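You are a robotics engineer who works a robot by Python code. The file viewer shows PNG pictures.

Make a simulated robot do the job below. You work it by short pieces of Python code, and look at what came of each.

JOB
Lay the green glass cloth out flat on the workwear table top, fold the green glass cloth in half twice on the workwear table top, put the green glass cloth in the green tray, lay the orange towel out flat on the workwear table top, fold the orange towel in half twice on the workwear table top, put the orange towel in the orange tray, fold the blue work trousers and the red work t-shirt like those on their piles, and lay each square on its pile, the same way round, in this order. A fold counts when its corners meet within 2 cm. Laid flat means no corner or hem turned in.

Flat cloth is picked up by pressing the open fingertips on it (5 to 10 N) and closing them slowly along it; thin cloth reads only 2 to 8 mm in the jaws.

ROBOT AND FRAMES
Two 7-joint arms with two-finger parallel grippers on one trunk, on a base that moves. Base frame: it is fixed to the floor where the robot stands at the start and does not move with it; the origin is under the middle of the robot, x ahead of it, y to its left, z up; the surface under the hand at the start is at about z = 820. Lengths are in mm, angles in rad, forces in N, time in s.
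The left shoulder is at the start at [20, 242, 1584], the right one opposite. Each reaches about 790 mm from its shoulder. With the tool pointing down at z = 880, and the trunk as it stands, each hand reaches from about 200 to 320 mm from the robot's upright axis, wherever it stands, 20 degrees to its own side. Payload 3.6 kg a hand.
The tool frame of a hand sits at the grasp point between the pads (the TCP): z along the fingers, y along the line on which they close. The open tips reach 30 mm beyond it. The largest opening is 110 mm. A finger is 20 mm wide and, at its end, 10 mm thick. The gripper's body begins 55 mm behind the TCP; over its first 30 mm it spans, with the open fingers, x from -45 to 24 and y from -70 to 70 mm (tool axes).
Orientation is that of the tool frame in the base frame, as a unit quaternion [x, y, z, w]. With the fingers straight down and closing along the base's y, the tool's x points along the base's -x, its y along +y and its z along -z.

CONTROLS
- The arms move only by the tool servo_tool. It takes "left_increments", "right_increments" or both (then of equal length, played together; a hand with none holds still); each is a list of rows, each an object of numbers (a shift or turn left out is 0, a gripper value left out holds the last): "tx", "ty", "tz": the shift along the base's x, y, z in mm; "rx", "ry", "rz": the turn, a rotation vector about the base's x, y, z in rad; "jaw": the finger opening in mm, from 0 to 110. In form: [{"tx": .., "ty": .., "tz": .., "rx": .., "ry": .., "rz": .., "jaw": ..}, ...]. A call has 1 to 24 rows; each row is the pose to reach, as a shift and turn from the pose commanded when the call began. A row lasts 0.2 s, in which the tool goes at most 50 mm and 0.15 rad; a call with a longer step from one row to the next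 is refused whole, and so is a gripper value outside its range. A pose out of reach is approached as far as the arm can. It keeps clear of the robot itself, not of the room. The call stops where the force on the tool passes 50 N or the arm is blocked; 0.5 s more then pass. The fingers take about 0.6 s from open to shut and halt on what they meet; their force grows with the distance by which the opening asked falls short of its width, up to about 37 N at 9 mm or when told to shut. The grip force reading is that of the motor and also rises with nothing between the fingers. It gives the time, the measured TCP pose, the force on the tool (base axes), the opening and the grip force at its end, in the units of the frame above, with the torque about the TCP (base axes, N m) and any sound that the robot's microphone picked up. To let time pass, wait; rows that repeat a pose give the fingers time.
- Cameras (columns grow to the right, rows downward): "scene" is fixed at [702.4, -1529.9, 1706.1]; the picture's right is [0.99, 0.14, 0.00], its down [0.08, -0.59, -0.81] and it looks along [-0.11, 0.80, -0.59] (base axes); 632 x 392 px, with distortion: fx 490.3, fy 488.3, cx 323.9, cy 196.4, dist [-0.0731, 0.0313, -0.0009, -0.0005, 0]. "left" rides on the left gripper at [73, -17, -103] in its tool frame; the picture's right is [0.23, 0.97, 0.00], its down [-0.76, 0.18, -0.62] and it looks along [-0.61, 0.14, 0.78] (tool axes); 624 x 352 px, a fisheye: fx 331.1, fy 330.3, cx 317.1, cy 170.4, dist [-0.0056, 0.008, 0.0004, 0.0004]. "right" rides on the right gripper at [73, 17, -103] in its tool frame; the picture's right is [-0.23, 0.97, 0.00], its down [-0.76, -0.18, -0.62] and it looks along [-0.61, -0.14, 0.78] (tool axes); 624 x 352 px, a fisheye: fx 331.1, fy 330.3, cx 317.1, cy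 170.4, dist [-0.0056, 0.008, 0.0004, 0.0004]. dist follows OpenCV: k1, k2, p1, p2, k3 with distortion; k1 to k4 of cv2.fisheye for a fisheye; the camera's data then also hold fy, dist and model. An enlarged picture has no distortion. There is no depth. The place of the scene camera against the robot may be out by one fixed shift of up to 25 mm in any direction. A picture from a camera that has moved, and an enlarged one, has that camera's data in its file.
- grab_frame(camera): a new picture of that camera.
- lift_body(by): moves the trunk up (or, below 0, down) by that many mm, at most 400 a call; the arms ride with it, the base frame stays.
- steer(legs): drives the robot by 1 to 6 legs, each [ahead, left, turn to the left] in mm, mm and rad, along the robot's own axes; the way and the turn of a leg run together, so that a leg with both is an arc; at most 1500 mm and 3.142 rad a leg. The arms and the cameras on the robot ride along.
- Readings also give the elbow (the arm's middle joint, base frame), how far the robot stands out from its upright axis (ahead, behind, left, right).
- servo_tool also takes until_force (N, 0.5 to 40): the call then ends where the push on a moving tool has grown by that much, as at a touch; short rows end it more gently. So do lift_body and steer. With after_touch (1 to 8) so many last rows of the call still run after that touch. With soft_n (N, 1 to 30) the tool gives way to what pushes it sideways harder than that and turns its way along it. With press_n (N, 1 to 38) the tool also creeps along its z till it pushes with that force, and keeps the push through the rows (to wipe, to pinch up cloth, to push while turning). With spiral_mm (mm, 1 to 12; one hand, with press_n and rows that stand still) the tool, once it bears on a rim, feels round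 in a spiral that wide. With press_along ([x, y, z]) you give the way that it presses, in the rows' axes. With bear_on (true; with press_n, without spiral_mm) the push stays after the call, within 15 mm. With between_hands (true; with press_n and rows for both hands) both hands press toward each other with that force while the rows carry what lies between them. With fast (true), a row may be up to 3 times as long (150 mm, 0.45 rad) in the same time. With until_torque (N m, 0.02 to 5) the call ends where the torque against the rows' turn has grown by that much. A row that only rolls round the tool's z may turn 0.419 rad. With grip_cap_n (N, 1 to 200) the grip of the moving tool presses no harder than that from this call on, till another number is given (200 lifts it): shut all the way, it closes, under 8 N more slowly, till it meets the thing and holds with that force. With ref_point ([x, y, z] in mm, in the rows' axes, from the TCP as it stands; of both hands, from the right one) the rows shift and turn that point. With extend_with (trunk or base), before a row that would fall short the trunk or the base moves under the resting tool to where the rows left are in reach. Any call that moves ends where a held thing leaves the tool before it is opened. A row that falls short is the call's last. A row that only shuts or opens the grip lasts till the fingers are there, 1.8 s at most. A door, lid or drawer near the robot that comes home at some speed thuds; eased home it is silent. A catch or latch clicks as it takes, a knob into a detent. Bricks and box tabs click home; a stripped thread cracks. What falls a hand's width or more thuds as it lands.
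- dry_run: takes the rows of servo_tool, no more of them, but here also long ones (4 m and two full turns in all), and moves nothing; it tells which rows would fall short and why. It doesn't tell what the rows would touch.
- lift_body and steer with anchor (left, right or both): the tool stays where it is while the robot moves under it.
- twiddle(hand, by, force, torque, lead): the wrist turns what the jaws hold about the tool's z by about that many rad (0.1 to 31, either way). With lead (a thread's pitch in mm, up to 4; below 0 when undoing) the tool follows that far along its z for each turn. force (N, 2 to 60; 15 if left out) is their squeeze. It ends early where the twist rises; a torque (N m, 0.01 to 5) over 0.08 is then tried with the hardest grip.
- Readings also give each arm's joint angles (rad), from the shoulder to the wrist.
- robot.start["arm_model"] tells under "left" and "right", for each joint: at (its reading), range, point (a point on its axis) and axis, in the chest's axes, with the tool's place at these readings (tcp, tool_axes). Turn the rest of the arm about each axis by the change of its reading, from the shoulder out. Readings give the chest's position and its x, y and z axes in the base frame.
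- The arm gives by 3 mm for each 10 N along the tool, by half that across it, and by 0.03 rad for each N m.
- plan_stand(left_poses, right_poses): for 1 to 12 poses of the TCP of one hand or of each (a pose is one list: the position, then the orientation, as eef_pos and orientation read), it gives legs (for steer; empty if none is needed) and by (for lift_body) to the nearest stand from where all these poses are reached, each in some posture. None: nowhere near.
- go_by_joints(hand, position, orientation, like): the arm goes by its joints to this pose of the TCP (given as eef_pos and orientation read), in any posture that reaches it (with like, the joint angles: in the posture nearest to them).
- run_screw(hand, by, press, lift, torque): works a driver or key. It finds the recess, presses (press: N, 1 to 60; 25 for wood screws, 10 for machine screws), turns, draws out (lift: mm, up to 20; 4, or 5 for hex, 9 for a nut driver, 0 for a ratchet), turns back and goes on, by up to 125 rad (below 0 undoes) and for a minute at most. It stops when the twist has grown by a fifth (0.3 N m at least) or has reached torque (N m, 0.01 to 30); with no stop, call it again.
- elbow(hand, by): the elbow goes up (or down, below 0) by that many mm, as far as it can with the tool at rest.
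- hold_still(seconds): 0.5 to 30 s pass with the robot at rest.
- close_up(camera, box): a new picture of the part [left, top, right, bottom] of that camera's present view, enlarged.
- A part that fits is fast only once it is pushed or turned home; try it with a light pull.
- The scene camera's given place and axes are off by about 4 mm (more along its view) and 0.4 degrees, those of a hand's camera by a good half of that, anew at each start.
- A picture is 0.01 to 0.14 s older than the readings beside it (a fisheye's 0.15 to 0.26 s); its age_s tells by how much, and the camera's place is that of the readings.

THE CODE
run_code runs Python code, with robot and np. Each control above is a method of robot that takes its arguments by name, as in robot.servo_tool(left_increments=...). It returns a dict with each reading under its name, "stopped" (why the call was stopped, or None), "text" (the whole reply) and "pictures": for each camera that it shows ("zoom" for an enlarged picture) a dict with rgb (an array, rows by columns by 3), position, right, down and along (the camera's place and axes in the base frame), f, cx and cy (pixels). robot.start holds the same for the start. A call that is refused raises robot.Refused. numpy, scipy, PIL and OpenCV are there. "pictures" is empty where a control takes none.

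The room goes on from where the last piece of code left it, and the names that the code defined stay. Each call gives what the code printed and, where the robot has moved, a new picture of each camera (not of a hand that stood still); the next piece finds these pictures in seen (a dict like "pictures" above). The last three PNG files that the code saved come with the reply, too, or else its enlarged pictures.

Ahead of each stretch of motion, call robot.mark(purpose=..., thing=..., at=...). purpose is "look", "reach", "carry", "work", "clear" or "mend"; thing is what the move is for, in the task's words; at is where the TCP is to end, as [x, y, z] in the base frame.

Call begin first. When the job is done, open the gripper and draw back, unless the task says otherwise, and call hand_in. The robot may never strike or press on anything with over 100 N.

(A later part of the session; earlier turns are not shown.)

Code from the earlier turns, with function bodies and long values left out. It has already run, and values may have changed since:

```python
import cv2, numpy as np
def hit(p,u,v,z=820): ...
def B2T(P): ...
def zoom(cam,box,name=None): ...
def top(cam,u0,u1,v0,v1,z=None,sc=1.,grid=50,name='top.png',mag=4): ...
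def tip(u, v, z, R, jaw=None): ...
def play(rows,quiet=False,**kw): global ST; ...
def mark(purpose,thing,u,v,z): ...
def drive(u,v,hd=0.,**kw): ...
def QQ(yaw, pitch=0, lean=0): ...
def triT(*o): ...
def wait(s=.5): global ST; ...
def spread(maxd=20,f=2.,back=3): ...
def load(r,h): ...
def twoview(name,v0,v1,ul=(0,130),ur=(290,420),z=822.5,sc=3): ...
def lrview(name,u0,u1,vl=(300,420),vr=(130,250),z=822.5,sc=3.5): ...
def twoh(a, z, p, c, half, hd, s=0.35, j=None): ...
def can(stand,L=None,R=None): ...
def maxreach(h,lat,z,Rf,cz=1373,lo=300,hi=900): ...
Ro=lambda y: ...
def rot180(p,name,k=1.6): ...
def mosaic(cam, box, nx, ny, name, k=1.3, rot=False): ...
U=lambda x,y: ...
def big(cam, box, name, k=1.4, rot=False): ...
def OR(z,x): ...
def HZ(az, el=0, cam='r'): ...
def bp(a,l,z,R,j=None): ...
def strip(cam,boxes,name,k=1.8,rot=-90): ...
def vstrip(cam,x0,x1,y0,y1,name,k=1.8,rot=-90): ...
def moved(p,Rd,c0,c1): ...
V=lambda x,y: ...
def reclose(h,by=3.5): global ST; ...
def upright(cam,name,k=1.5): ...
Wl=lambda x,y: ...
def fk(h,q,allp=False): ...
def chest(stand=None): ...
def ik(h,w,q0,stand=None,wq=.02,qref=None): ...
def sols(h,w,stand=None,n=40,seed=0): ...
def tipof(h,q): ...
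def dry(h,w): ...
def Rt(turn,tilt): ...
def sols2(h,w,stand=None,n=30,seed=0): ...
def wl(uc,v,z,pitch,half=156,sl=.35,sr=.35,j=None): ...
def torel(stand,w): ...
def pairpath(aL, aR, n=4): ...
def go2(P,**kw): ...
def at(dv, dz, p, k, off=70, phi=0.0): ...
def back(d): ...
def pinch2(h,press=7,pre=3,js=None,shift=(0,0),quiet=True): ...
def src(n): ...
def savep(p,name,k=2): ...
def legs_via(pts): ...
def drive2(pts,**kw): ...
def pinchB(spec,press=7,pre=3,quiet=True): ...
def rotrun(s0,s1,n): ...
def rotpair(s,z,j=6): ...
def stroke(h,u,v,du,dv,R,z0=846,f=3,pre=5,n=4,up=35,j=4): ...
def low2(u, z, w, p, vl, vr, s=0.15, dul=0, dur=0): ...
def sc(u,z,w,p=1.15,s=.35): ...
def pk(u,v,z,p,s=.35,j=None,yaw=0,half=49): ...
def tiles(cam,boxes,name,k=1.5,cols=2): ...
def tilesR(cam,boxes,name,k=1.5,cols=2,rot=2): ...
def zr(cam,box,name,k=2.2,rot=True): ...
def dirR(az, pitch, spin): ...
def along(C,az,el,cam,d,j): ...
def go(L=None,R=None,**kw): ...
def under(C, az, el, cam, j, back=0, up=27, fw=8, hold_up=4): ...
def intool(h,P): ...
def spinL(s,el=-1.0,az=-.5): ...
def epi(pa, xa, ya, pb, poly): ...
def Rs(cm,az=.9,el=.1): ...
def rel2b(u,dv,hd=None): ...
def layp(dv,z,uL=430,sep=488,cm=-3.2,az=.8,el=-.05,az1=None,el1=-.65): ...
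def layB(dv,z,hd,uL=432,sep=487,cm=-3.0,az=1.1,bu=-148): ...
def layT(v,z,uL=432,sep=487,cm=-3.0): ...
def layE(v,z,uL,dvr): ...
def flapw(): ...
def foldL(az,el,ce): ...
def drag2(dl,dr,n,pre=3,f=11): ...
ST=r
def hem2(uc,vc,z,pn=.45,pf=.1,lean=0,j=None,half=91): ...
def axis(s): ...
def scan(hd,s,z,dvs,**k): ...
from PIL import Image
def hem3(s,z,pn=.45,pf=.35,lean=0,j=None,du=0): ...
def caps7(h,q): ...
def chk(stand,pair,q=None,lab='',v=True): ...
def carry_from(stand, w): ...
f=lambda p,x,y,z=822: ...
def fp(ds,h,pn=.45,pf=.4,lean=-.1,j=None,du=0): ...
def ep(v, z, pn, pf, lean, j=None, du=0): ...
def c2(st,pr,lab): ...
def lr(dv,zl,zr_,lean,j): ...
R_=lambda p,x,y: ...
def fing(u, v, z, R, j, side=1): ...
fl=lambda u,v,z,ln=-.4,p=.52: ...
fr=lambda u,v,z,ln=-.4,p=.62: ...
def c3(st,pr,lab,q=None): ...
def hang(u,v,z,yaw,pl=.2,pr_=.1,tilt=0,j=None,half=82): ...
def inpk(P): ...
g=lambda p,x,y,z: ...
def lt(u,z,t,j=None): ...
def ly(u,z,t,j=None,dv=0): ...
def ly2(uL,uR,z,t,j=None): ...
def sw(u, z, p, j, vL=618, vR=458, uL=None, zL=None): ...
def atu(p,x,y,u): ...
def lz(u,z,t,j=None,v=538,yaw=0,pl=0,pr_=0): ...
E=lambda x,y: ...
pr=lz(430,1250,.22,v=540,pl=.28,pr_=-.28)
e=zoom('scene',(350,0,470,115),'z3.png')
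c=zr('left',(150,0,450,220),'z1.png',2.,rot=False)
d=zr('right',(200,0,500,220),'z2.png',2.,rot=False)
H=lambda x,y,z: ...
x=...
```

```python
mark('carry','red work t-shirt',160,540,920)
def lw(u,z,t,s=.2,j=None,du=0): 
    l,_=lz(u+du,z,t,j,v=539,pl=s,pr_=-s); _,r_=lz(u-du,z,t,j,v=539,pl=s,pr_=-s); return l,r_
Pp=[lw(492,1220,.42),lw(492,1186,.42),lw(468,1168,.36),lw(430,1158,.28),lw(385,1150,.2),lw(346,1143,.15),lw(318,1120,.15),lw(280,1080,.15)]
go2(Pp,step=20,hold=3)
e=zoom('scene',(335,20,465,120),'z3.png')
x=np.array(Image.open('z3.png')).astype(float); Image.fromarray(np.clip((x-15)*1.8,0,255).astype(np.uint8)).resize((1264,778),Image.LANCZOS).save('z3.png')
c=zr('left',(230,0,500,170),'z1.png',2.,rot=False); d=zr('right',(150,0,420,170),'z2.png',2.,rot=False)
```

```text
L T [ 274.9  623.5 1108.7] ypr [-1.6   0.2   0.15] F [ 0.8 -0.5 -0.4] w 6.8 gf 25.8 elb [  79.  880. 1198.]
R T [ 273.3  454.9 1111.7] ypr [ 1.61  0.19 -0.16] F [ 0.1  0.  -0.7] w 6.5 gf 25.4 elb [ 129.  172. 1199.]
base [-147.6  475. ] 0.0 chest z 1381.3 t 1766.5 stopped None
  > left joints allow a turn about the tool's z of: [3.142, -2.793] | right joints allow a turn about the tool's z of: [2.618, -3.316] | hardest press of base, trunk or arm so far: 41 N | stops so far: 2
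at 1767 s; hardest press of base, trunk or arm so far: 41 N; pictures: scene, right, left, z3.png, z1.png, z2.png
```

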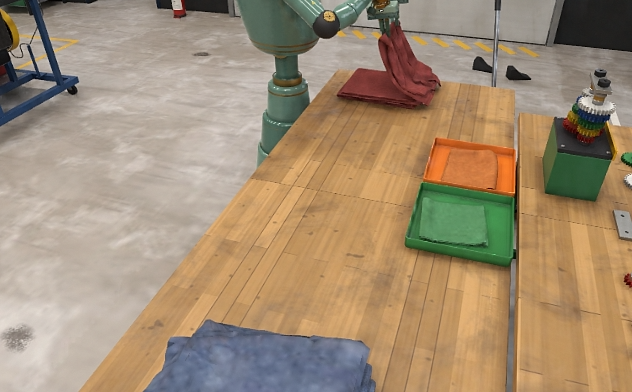

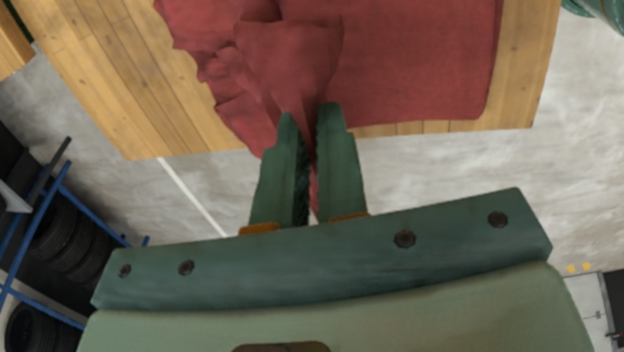

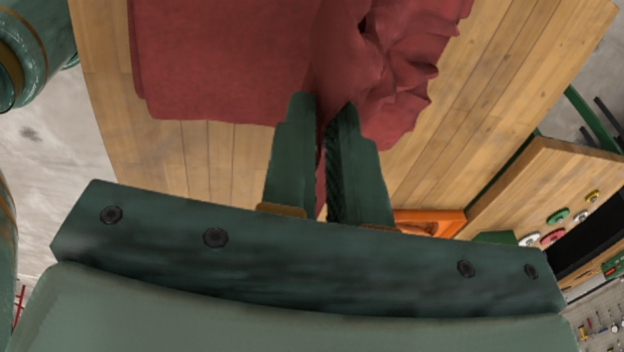

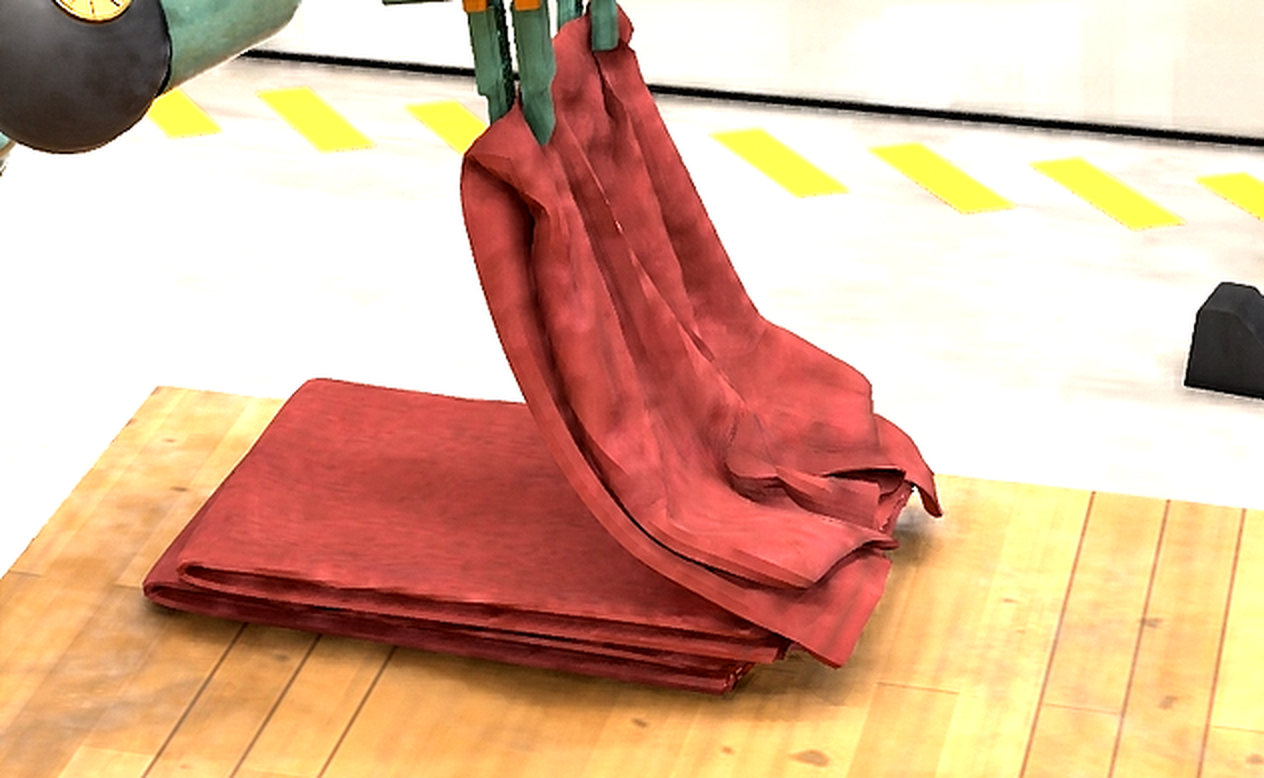

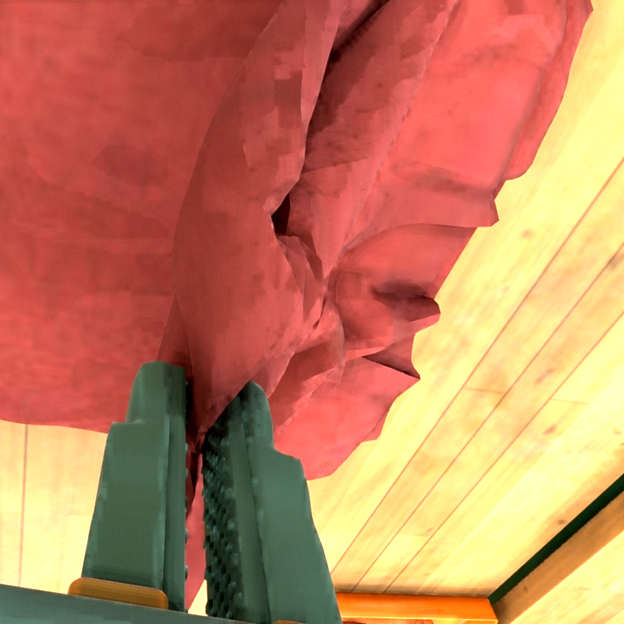

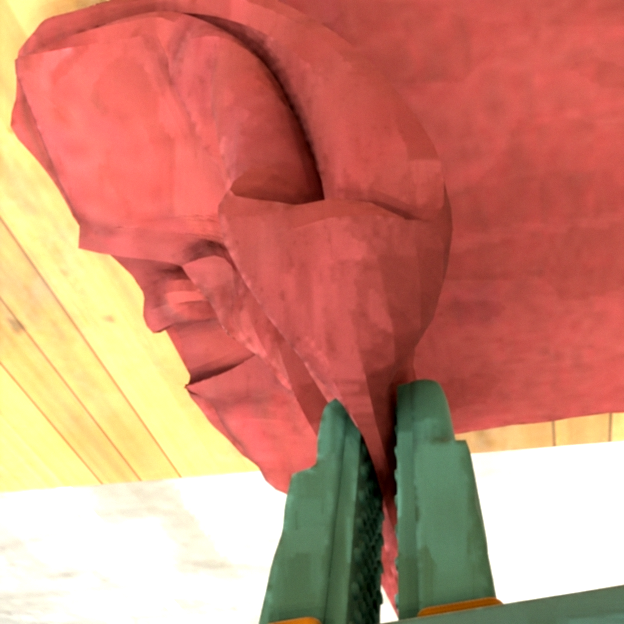

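```python
E=lambda x,y:(e,x/2,y/2)
for lab,o in dict(shR=(E(818,583),(d,18,60)),neckR=(E(897,545),(d,80,247)),neckL=(E(905,473),(d,188,387)),neckL2=(E(905,473),(c,497,220)),shL=(E(871,385),(d,287,492)),hemR=(E(838,666),(d,20,50))).items():
    X,res=triT(*o); print(lab,X,res)
H=lambda x,y,z:B2T(hit(e,x/2,y/2,z)).round(1)
print('hemR',H(838,666,848),H(890,560,855),'hemL',H(940,515,840),H(905,430,866))
```

```text
shR [454.1 409.1 887.5] [2. 2.]
neckR [485.1 494.8 877.1] [0.4 0.4]
neckL [474.8 600.9 872.8] [1.3 1.3]
neckL2 [475.8 595.  876.1] [0.4 0.4]
shL [440.3 706.1 879.7] [1.5 1.5]
hemR [473.  410.2 846.3] [2.8 2.8]
hemR [471.5 402.4 848. ] [480.1 526.  855. ] hemL [495.5 629.6 840. ] [465.7 682.3 866. ]
at 1767 s; hardest press of base, trunk or arm so far: 41 N; pictures: none, as the robot has not moved
```

```python
Pp=[lw(262,1080,.15,.18,du=4),lw(235,1030,.15,.12,du=2),lw(200,965,.2,.06),lw(174,905,.25,0.)]
go2(Pp,step=20,hold=3)
e=zoom('scene',(330,45,455,120),'z3.png')
x=np.array(Image.open('z3.png')).astype(float); Image.fromarray(np.clip((x-15)*1.8,0,255).astype(np.uint8)).resize((1264,778),Image.LANCZOS).save('z3.png')
c=zr('left',(200,0,624,260),'z1.png',1.9,rot=False); d=zr('right',(0,0,424,260),'z2.png',1.9,rot=False)
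```

```text
L T [166.7 621.5 933.9] ypr [-1.57  0.    0.25] F [-0.2 -1.5  1. ] w 6.8 gf 25.2 elb [ -20.  877. 1129.]
R T [164.9 459.6 935.8] ypr [ 1.57 -0.   -0.25] F [-1.   1.1  0.4] w 6.5 gf 25.1 elb [  51.  181. 1128.]
base [-147.6  475. ] 0.0 chest z 1382.1 t 1770.8 stopped None
  > left joints allow a turn about the tool's z of: [3.84, -2.793] | right joints allow a turn about the tool's z of: [2.443, -4.014] | hardest press of base, trunk or arm so far: 41 N | stops so far: 2
at 1771 s; hardest press of base, trunk or arm so far: 41 N; pictures: scene, right, left, z3.png, z1.png, z2.png
```

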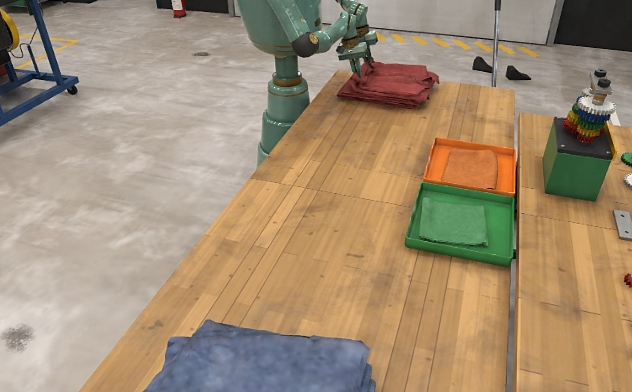

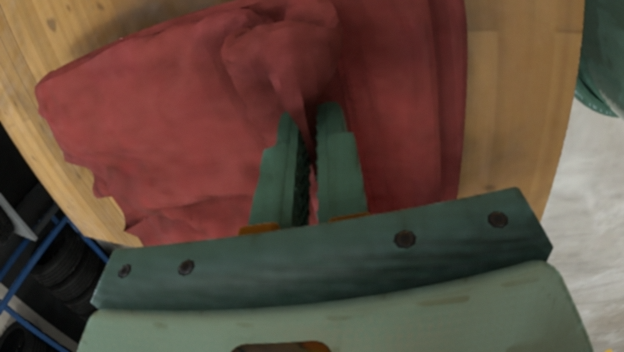

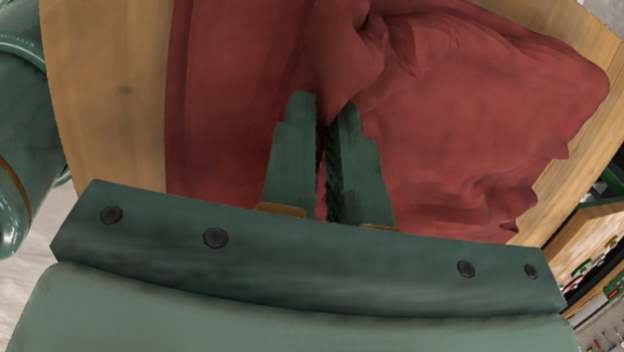

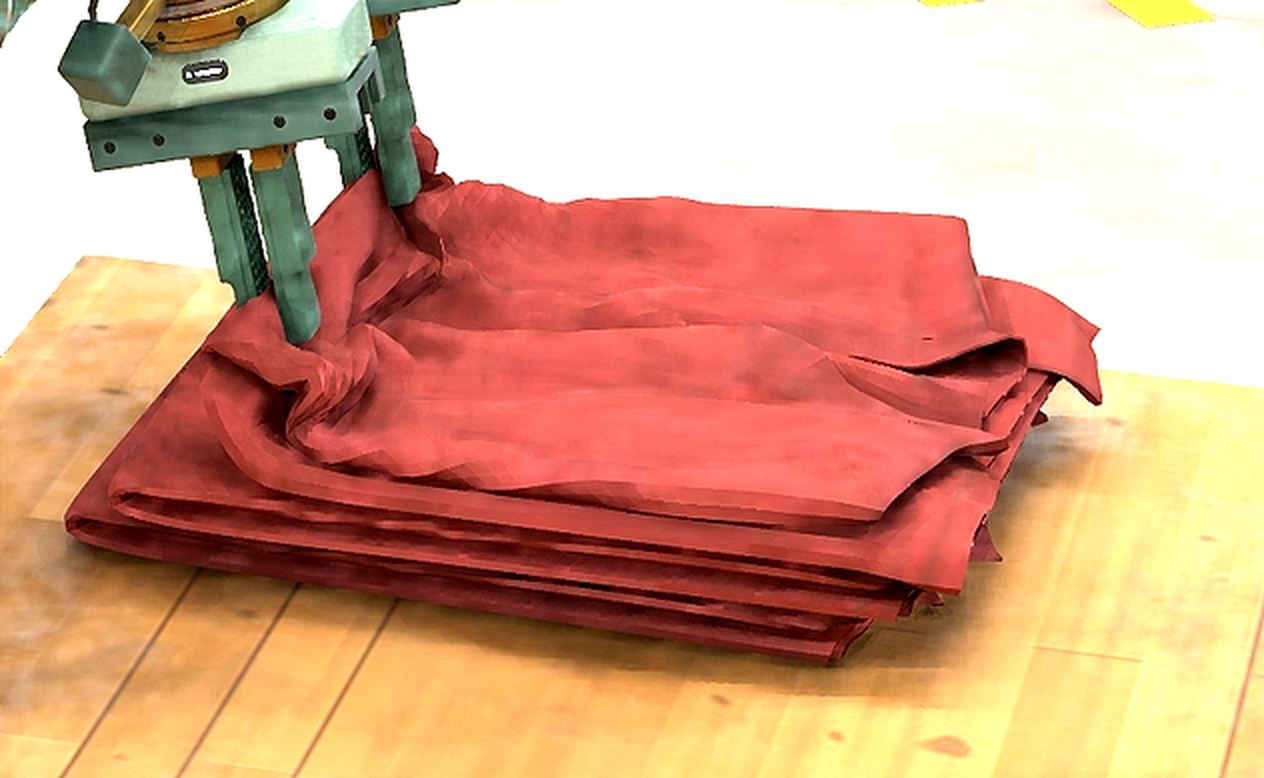

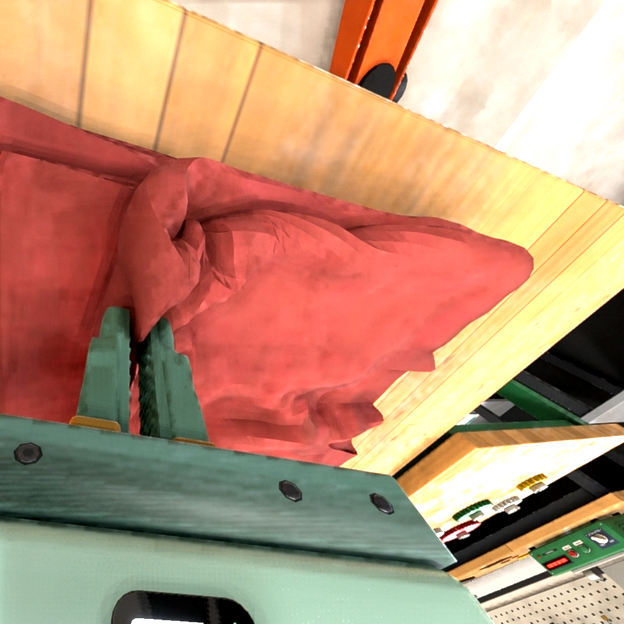

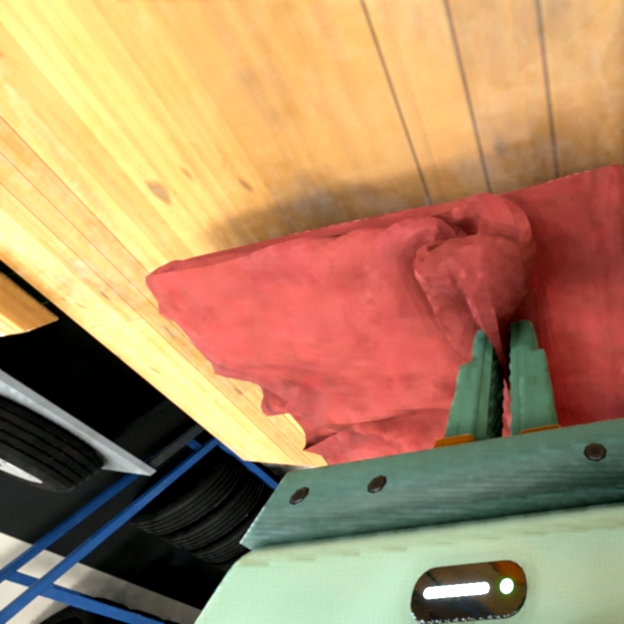

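```python
E=lambda x,y:(e,x/2,y/2)
for lab,o in dict(shR=(E(882,517),(d,150,283)),neckR=(E(1005,445),(d,215,372)),neckL=(E(1025,342),(c,436,368)),shL=(E(965,218),(c,532,262)),hemR=(E(960,592),(d,170,262))).items():
    X,res=triT(*o); print(lab,X,res)
H=lambda x,y,z:B2T(hit(e,x/2,y/2,z)).round(1)
print('hemR',H(960,592,853),H(1000,485,862),'hemL',H(1100,328,858),H(1100,402,845),H(1030,285,868), 'pile',H(905,597,857))
```

```text
shR [429.  404.2 888.4] [1.7 1.7]
neckR [463.8 485.5 887. ] [0.1 0.1]
neckL [456.3 595.8 886.1] [0.2 0.2]
shL [415.2 684.6 900.6] [1.7 1.7]
hemR [460.1 400.2 857.7] [3.8 3.8]
hemR [460.  418.6 853. ] [462.1 503.9 862. ] hemL [478.5 689.8 858. ] [486.5 640.7 845. ] [445.1 704.4 868. ] pile [441.1 399.2 857. ]
at 1771 s; hardest press of base, trunk or arm so far: 41 N; pictures: none, as the robot has not moved
```

```python
go2([lw(152,896,.28,0.,du=-1),lw(136,888,.3,0.,du=-3)],step=10,hold=3)
e=zoom('scene',(330,45,455,120),'z3.png')
x=np.array(Image.open('z3.png')).astype(float); Image.fromarray(np.clip((x-15)*1.8,0,255).astype(np.uint8)).resize((1264,778),Image.LANCZOS).save('z3.png')
c=zr('left',(200,0,624,260),'z1.png',1.9,rot=False); d=zr('right',(0,0,424,260),'z2.png',1.9,rot=False)
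```

```text
L T [122.8 619.  916.2] ypr [-1.57 -0.    0.3 ] F [ 1.2 -1.9 -0.4] w 6.9 gf 25.9 elb [ -47.  883. 1122.]
R T [127.5 459.  918.2] ypr [ 1.57 -0.   -0.3 ] F [0.6 0.2 0.4] w 6.5 gf 25.0 elb [  30.  173. 1112.]
base [-147.6  475. ] 0.0 chest z 1382.1 t 1772.7 stopped None
  > left joints allow a turn about the tool's z of: [4.014, -2.793] | right joints allow a turn about the tool's z of: [2.443, -4.189] | hardest press of base, trunk or arm so far: 41 N | stops so far: 2
at 1773 s; hardest press of base, trunk or arm so far: 41 N; pictures: scene, right, left, z3.png, z1.png, z2.png
```

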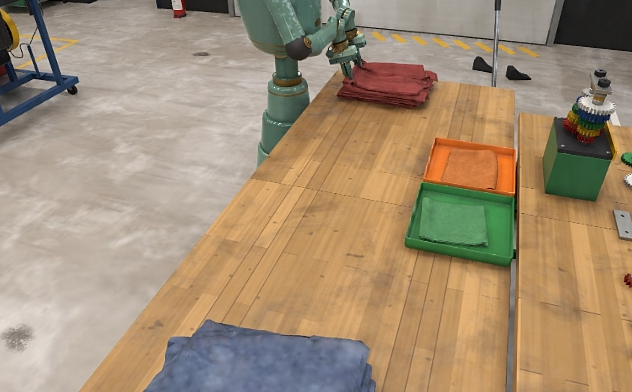

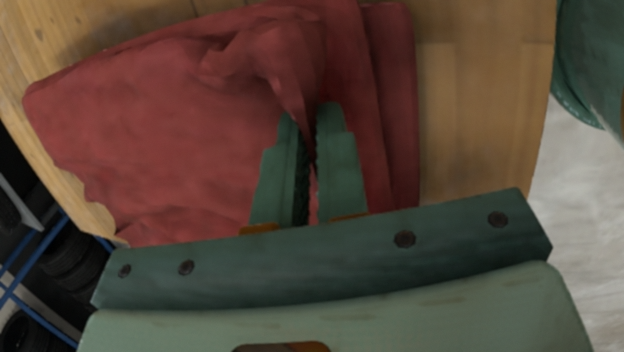

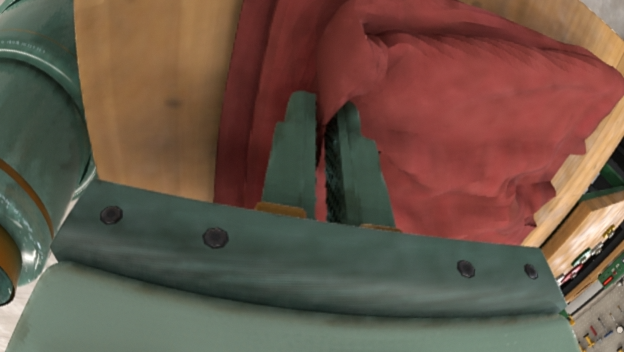

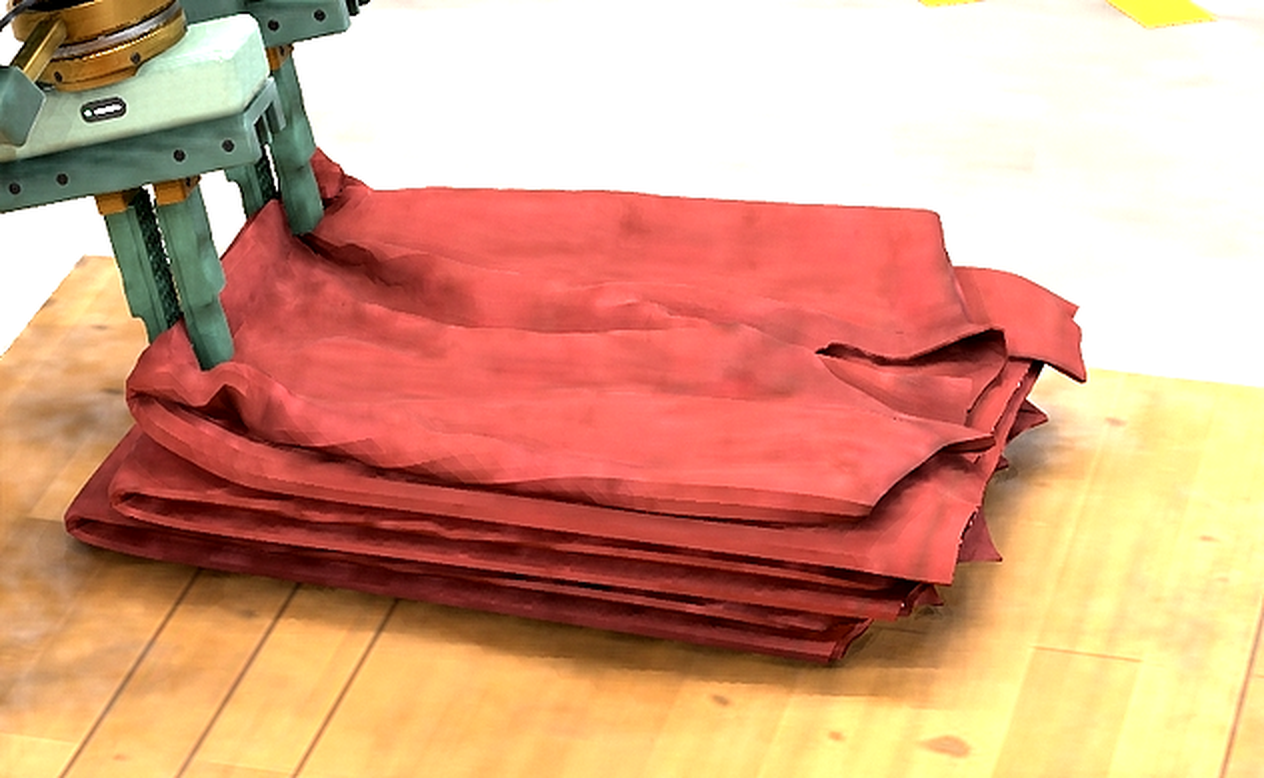

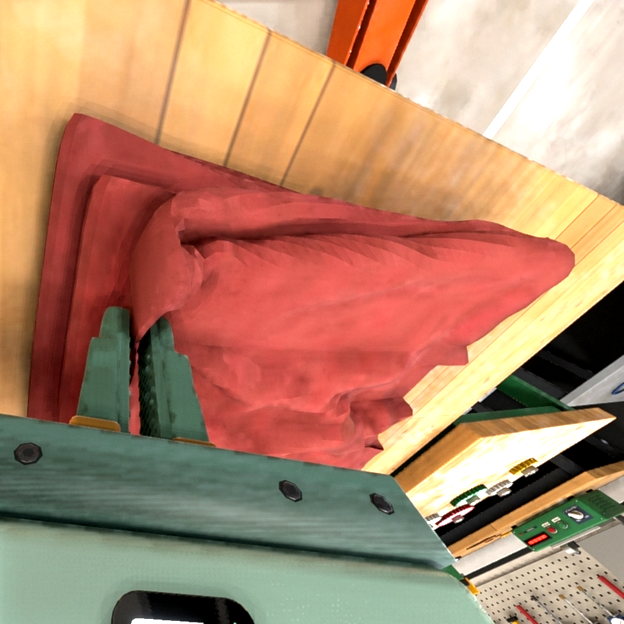

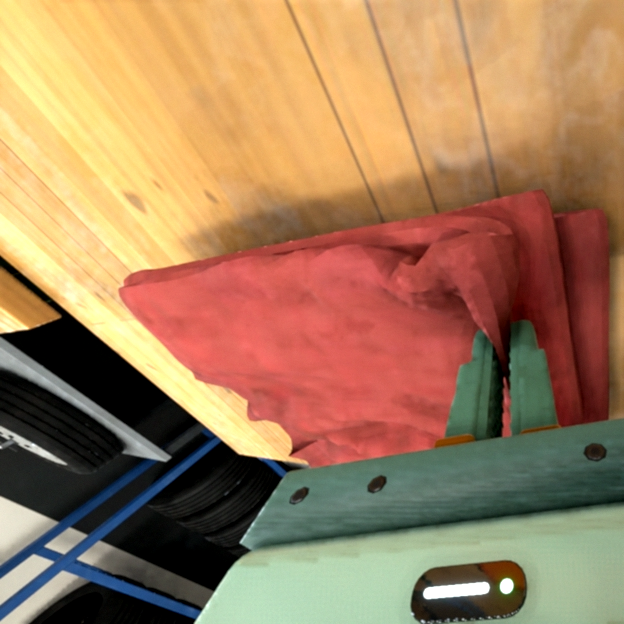

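```python
go2([lw(121,886,.3,0.,du=-6)],step=8,quiet=True)
mark('reach','red work t-shirt',380,540,960)
a=lw(119,886,.3,0.,28,du=-6); b=lw(92,890,.22,0.,40,du=-6); c_=lw(88,935,.2,0.,40,du=-6)
go([a[0],b[0],c_[0]],[a[1],b[1],c_[1]],step=16,quiet=True)
RL=QQ(0,.3,0); RR=QQ(0,.3,0)
go([tip(200,660,985,QQ(-.9,.25,0),40),tip(350,680,975,RL,40)],[tip(200,430,985,QQ(.9,.25,0),40),tip(365,412,975,RR,40)],hold=4)
e=zoom('scene',(330,45,455,120),'z3.png')
x=np.array(Image.open('z3.png')).astype(float); Image.fromarray(np.clip((x-15)*1.8,0,255).astype(np.uint8)).resize((1264,778),Image.LANCZOS).save('z3.png')
c=zr('left',(120,0,500,200),'z1.png',1.8); d=zr('right',(140,0,520,200),'z2.png',1.8)
```

```text
L T [ 342.2  682.7 1003. ] ypr [-0.   0.3 -0. ] F [ 0.1 -0.6  0.5] w 40.2 gf 0.0 elb [  36.  822. 1129.]
R T [ 353.   411.3 1004.1] ypr [-0.   0.3  0. ] F [ 0.4 -0.1  0.2] w 40.7 gf 0.1 elb [  45.  295. 1119.]
base [-147.6  475. ] 0.0 chest z 1381.2 t 1779.6 stopped None
  > left joints allow a turn about the tool's z of: [4.363, -2.269] | right joints allow a turn about the tool's z of: [0.175, -4.538] | hardest press of base, trunk or arm so far: 41 N | stops so far: 2
at 1780 s; hardest press of base, trunk or arm so far: 41 N; pictures: scene, right, left, z3.png, z1.png, z2.png
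```

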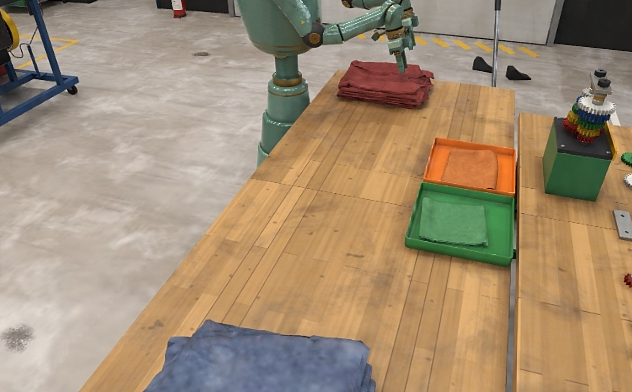

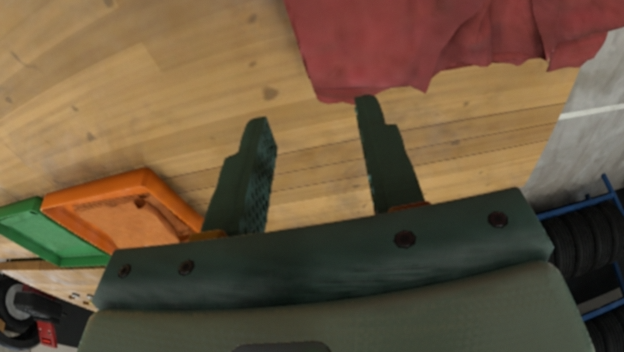

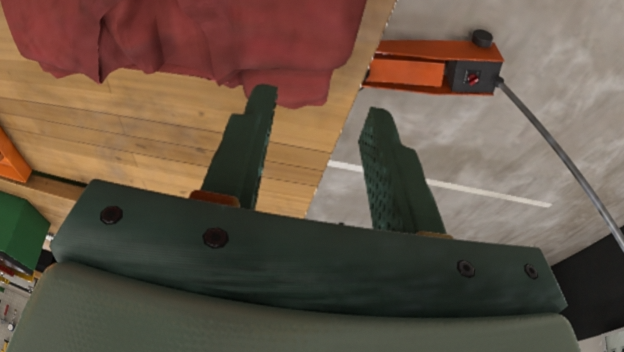

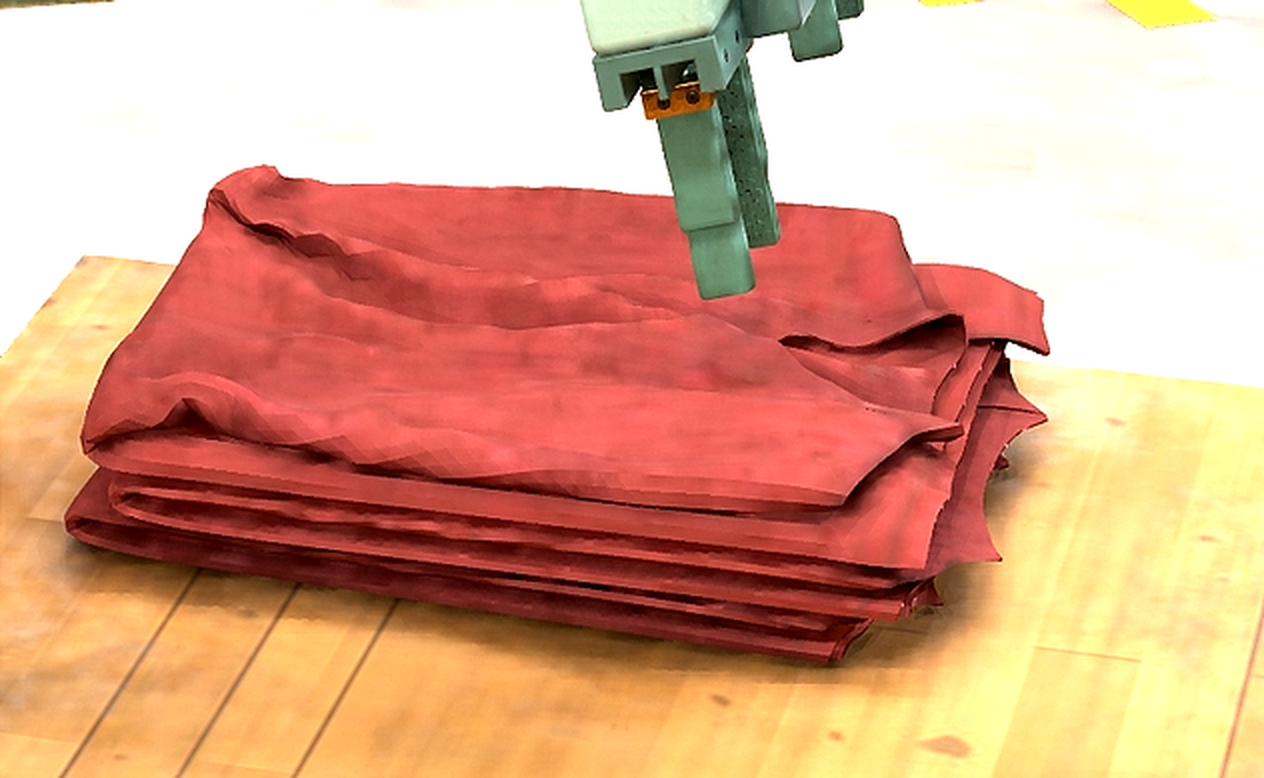

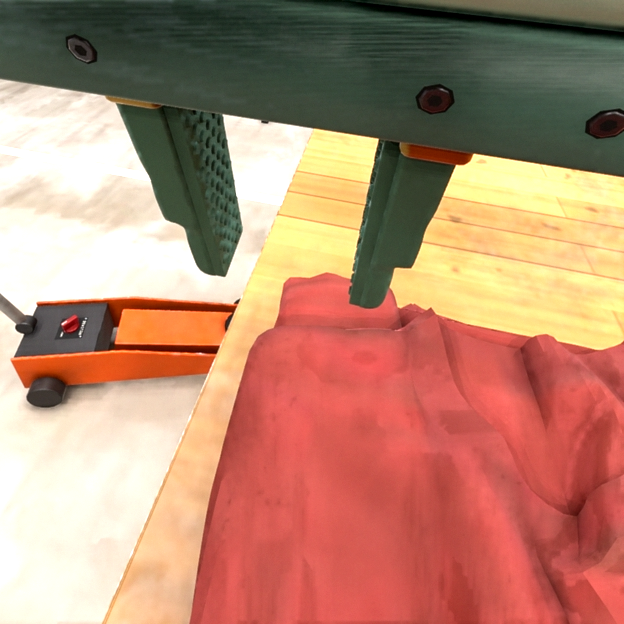

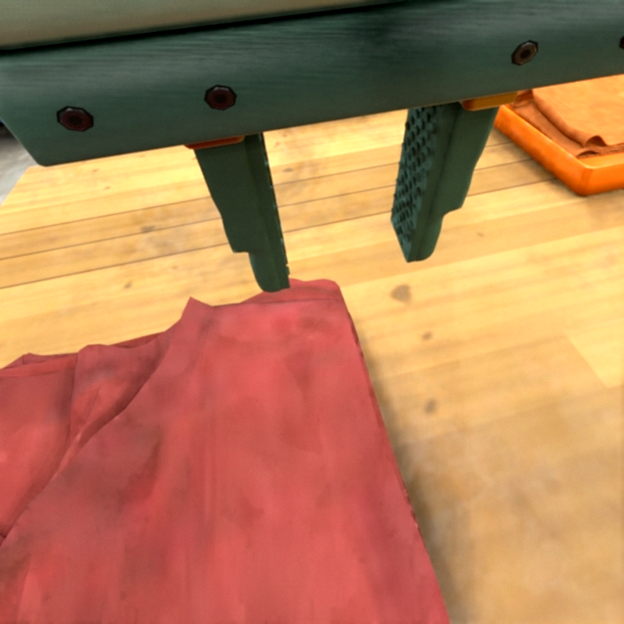

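```python
E=lambda x,y:(e,x/2,y/2)
for lab,o in dict(shR=(E(845,503),R_(d,346,303)),hemR=(E(925,567),R_(d,337,282)),neckR=(E(962,432),R_(d,192,297)),neckL=(E(962,317),R_(c,430,309)),shL=(E(893,215),R_(c,258,338)),hemL=(E(1038,294),R_(c,330,274)),hemL2=(E(1048,353),R_(c,385,285)),hemL3=(E(985,270),R_(c,287,280))).items():
    X,res=triT(*o); print(lab,X,res)
tl=top('left',280,500,560,760,z=882,sc=3,name='z1.png',mag=4)
tl=top('right',280,500,340,540,z=882,sc=3,name='z2.png',mag=4)
e2=zoom('scene',(395,82,445,115),'z3.png')
x=np.array(Image.open('z3.png')).astype(float); Image.fromarray(np.clip((x-15)*1.8,0,255).astype(np.uint8)).resize((1264,778),Image.LANCZOS).save('z3.png')
```

```text
shR [413.2 404.4 890.2] [0.3 0.3]
hemR [447.9 402.8 869.7] [1.1 1.1]
neckR [445.6 492.7 887.4] [0. 0.]
neckL [427.5 611.5 887.4] [0. 0.]
shL [381.4 701.1 892.3] [2.2 2.2]
hemL [451.3 672.6 876.1] [0.9 0.9]
hemL2 [462.1 635.2 865.7] [0.8 0.8]
hemL3 [428.7 695.7 879.2] [4.1 4.1]
at 1780 s; hardest press of base, trunk or arm so far: 41 N; pictures: z1.png, z2.png, z3.png
```

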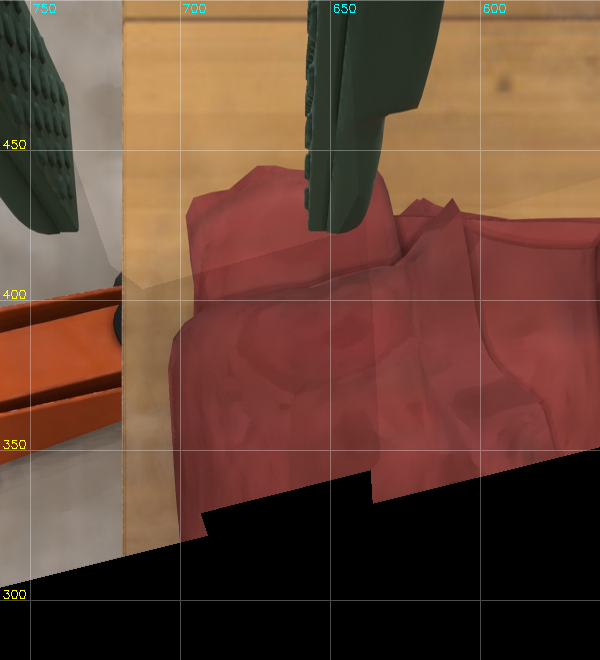

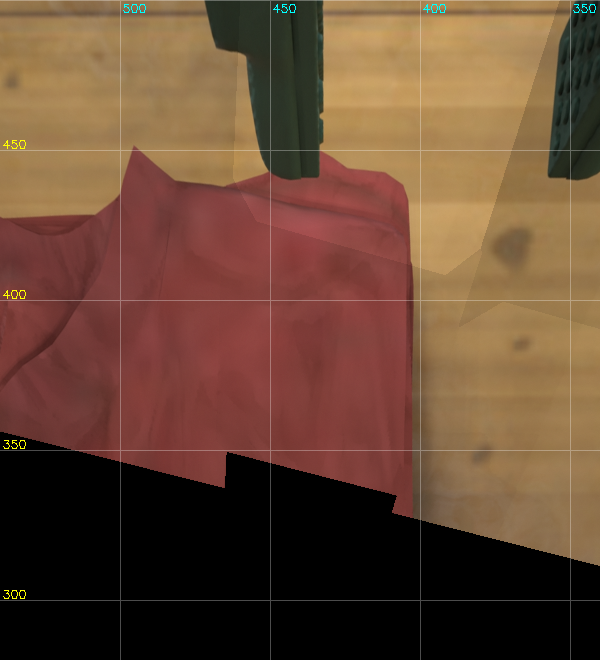

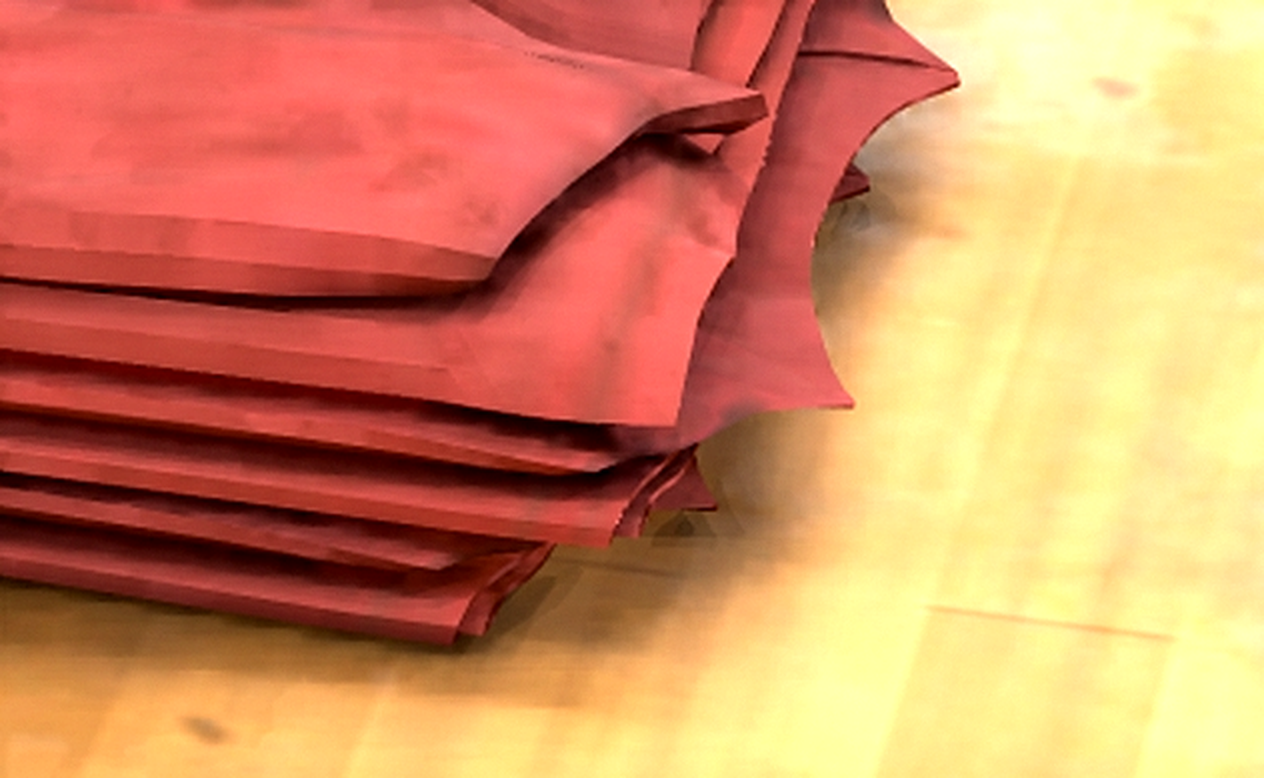

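```python
RL=QQ(0,.25,-.06); RR=QQ(0,.25,.06)
L=[tip(360,690,925,RL,40),tip(362,688,887,RL,40)]; R=[tip(388,416,925,RR,40),tip(392,418,885,RR,40)]
q0={h:np.array(ST[h+'_joint angles']) for h in('left','right')}; c3(None,(L[-1],R[-1]),'pinch')
go(L,R,step=25,quiet=True)
rows={'left':[],'right':[]}
for j in(32,24,16,0,0,0):
    k=(40-max(j,6))/2
    rows['left'].append(tip(362,688-k,887,RL,j)); rows['right'].append(tip(392,418+k,885,RR,j))
r=play(rows); wait(.5)
c=zr('left',(230,0,420,170),'z1.png',1.8); d=zr('right',(230,0,420,170),'z2.png',1.8)
e2=zoom('scene',(380,55,450,115),'z3.png')
x=np.array(Image.open('z3.png')).astype(float); Image.fromarray(np.clip((x-15)*1.8,0,255).astype(np.uint8)).resize((1264,778),Image.LANCZOS).save('z3.png')
```

```text
pinch l [ 0.5   0.35 -0.59  1.32  0.94 -1.57  0.92] e0 sc44 | r [ 0.65 -0.09 -0.54  0.92  0.61 -1.5   0.94] e0 sc47 |  mut 126
      elbows [ 185.  334. -250.] [ 226. -198. -231.]
L T [354.1 673.9 917.5] ypr [ 0.01  0.25 -0.06] F [-0.6  0.4  0.2] w 3.8 gf 36.9 elb [  40.  799. 1126.]
R T [383.  434.2 914.9] ypr [-0.02  0.25  0.06] F [-0.5 -0.6 -0.2] w 3.4 gf 37.5 elb [  78.  298. 1148.]
base [-147.6  475. ] 0.0 chest z 1381.2 t 1782.4 stopped None
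  > left joints allow a turn about the tool's z of: [4.189, -2.443] | right joints allow a turn about the tool's z of: [0.873, -4.189] | hardest press of base, trunk or arm so far: 41 N | stops so far: 2
at 1783 s; hardest press of base, trunk or arm so far: 41 N; pictures: scene, right, left, z1.png, z2.png, z3.png
```

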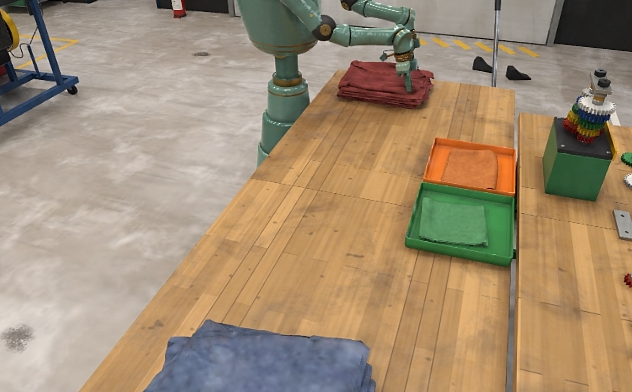

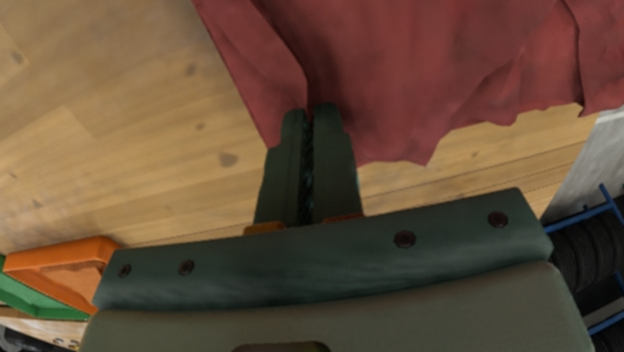

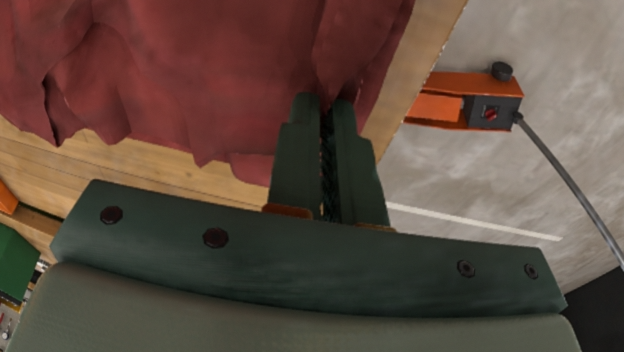

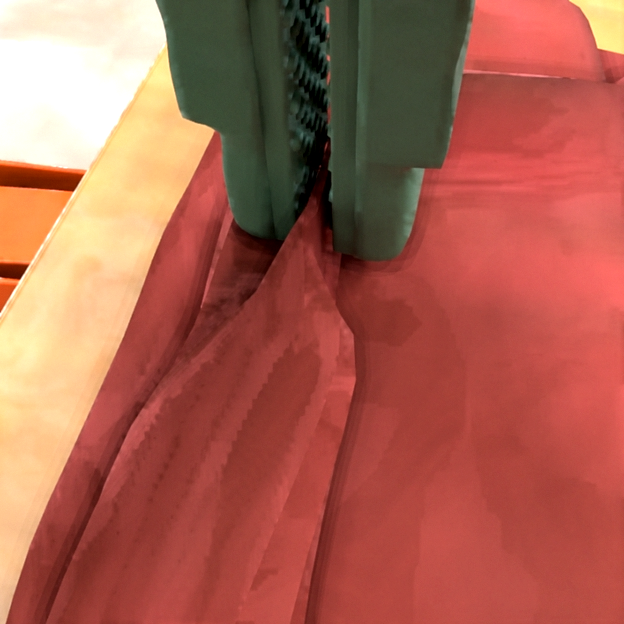

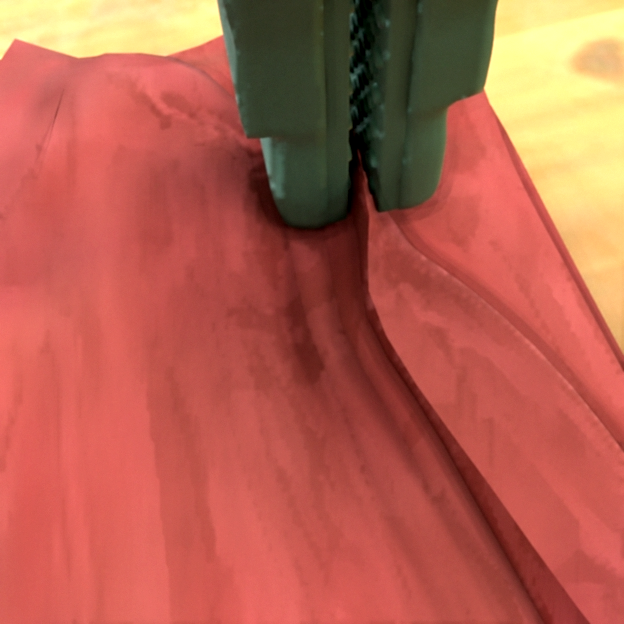

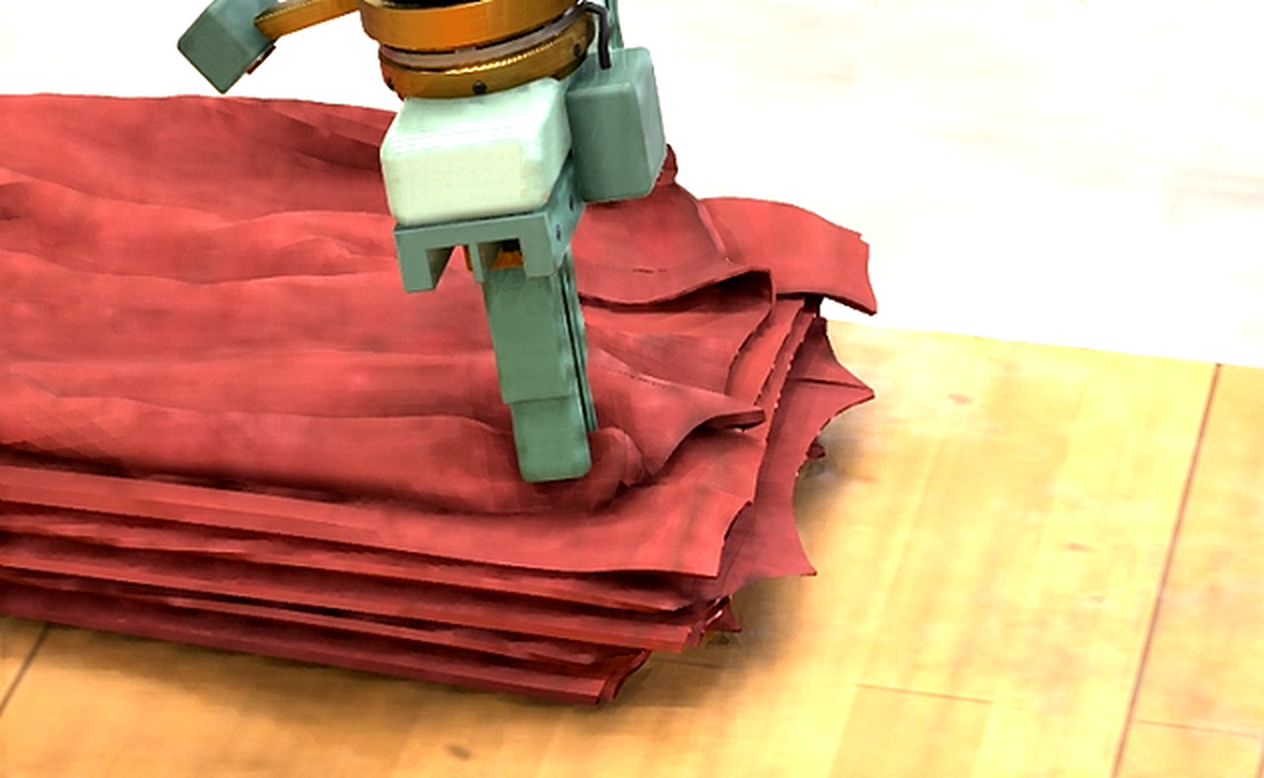

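```python
mark('work','red work t-shirt',412,548,920)
RL=QQ(0,.3,-.06); RR=QQ(0,.33,.06)
go([tip(366,671,905,RL),tip(398,666,905,RL),tip(408,663,893,RL)],[tip(394,435,903,RR),tip(411,433,903,RR),tip(417,432,890,RR)],step=10,hold=4)
c=zr('left',(150,0,450,200),'z1.png',1.8); d=zr('right',(200,0,500,200),'z2.png',1.8)
e=zoom('scene',(330,45,455,120),'z3.png')
x=np.array(Image.open('z3.png')).astype(float); Image.fromarray(np.clip((x-15)*1.8,0,255).astype(np.uint8)).resize((1264,778),Image.LANCZOS).save('z3.png')
```

```text
L T [399.3 666.4 921.6] ypr [ 0.01  0.3  -0.06] F [-0.   0.1  0. ] w 3.8 gf 37.1 elb [  73.  777. 1143.]
R T [404.  430.  920.3] ypr [-0.02  0.32  0.06] F [0.5 0.2 0.2] w 3.4 gf 36.8 elb [  89.  296. 1153.]
base [-147.6  475. ] 0.0 chest z 1381.2 t 1785.6 stopped None
  > left joints allow a turn about the tool's z of: [4.014, -2.618] | right joints allow a turn about the tool's z of: [1.222, -4.189] | hardest press of base, trunk or arm so far: 41 N | stops so far: 2
at 1786 s; hardest press of base, trunk or arm so far: 41 N; pictures: scene, right, left, z1.png, z2.png, z3.png
```

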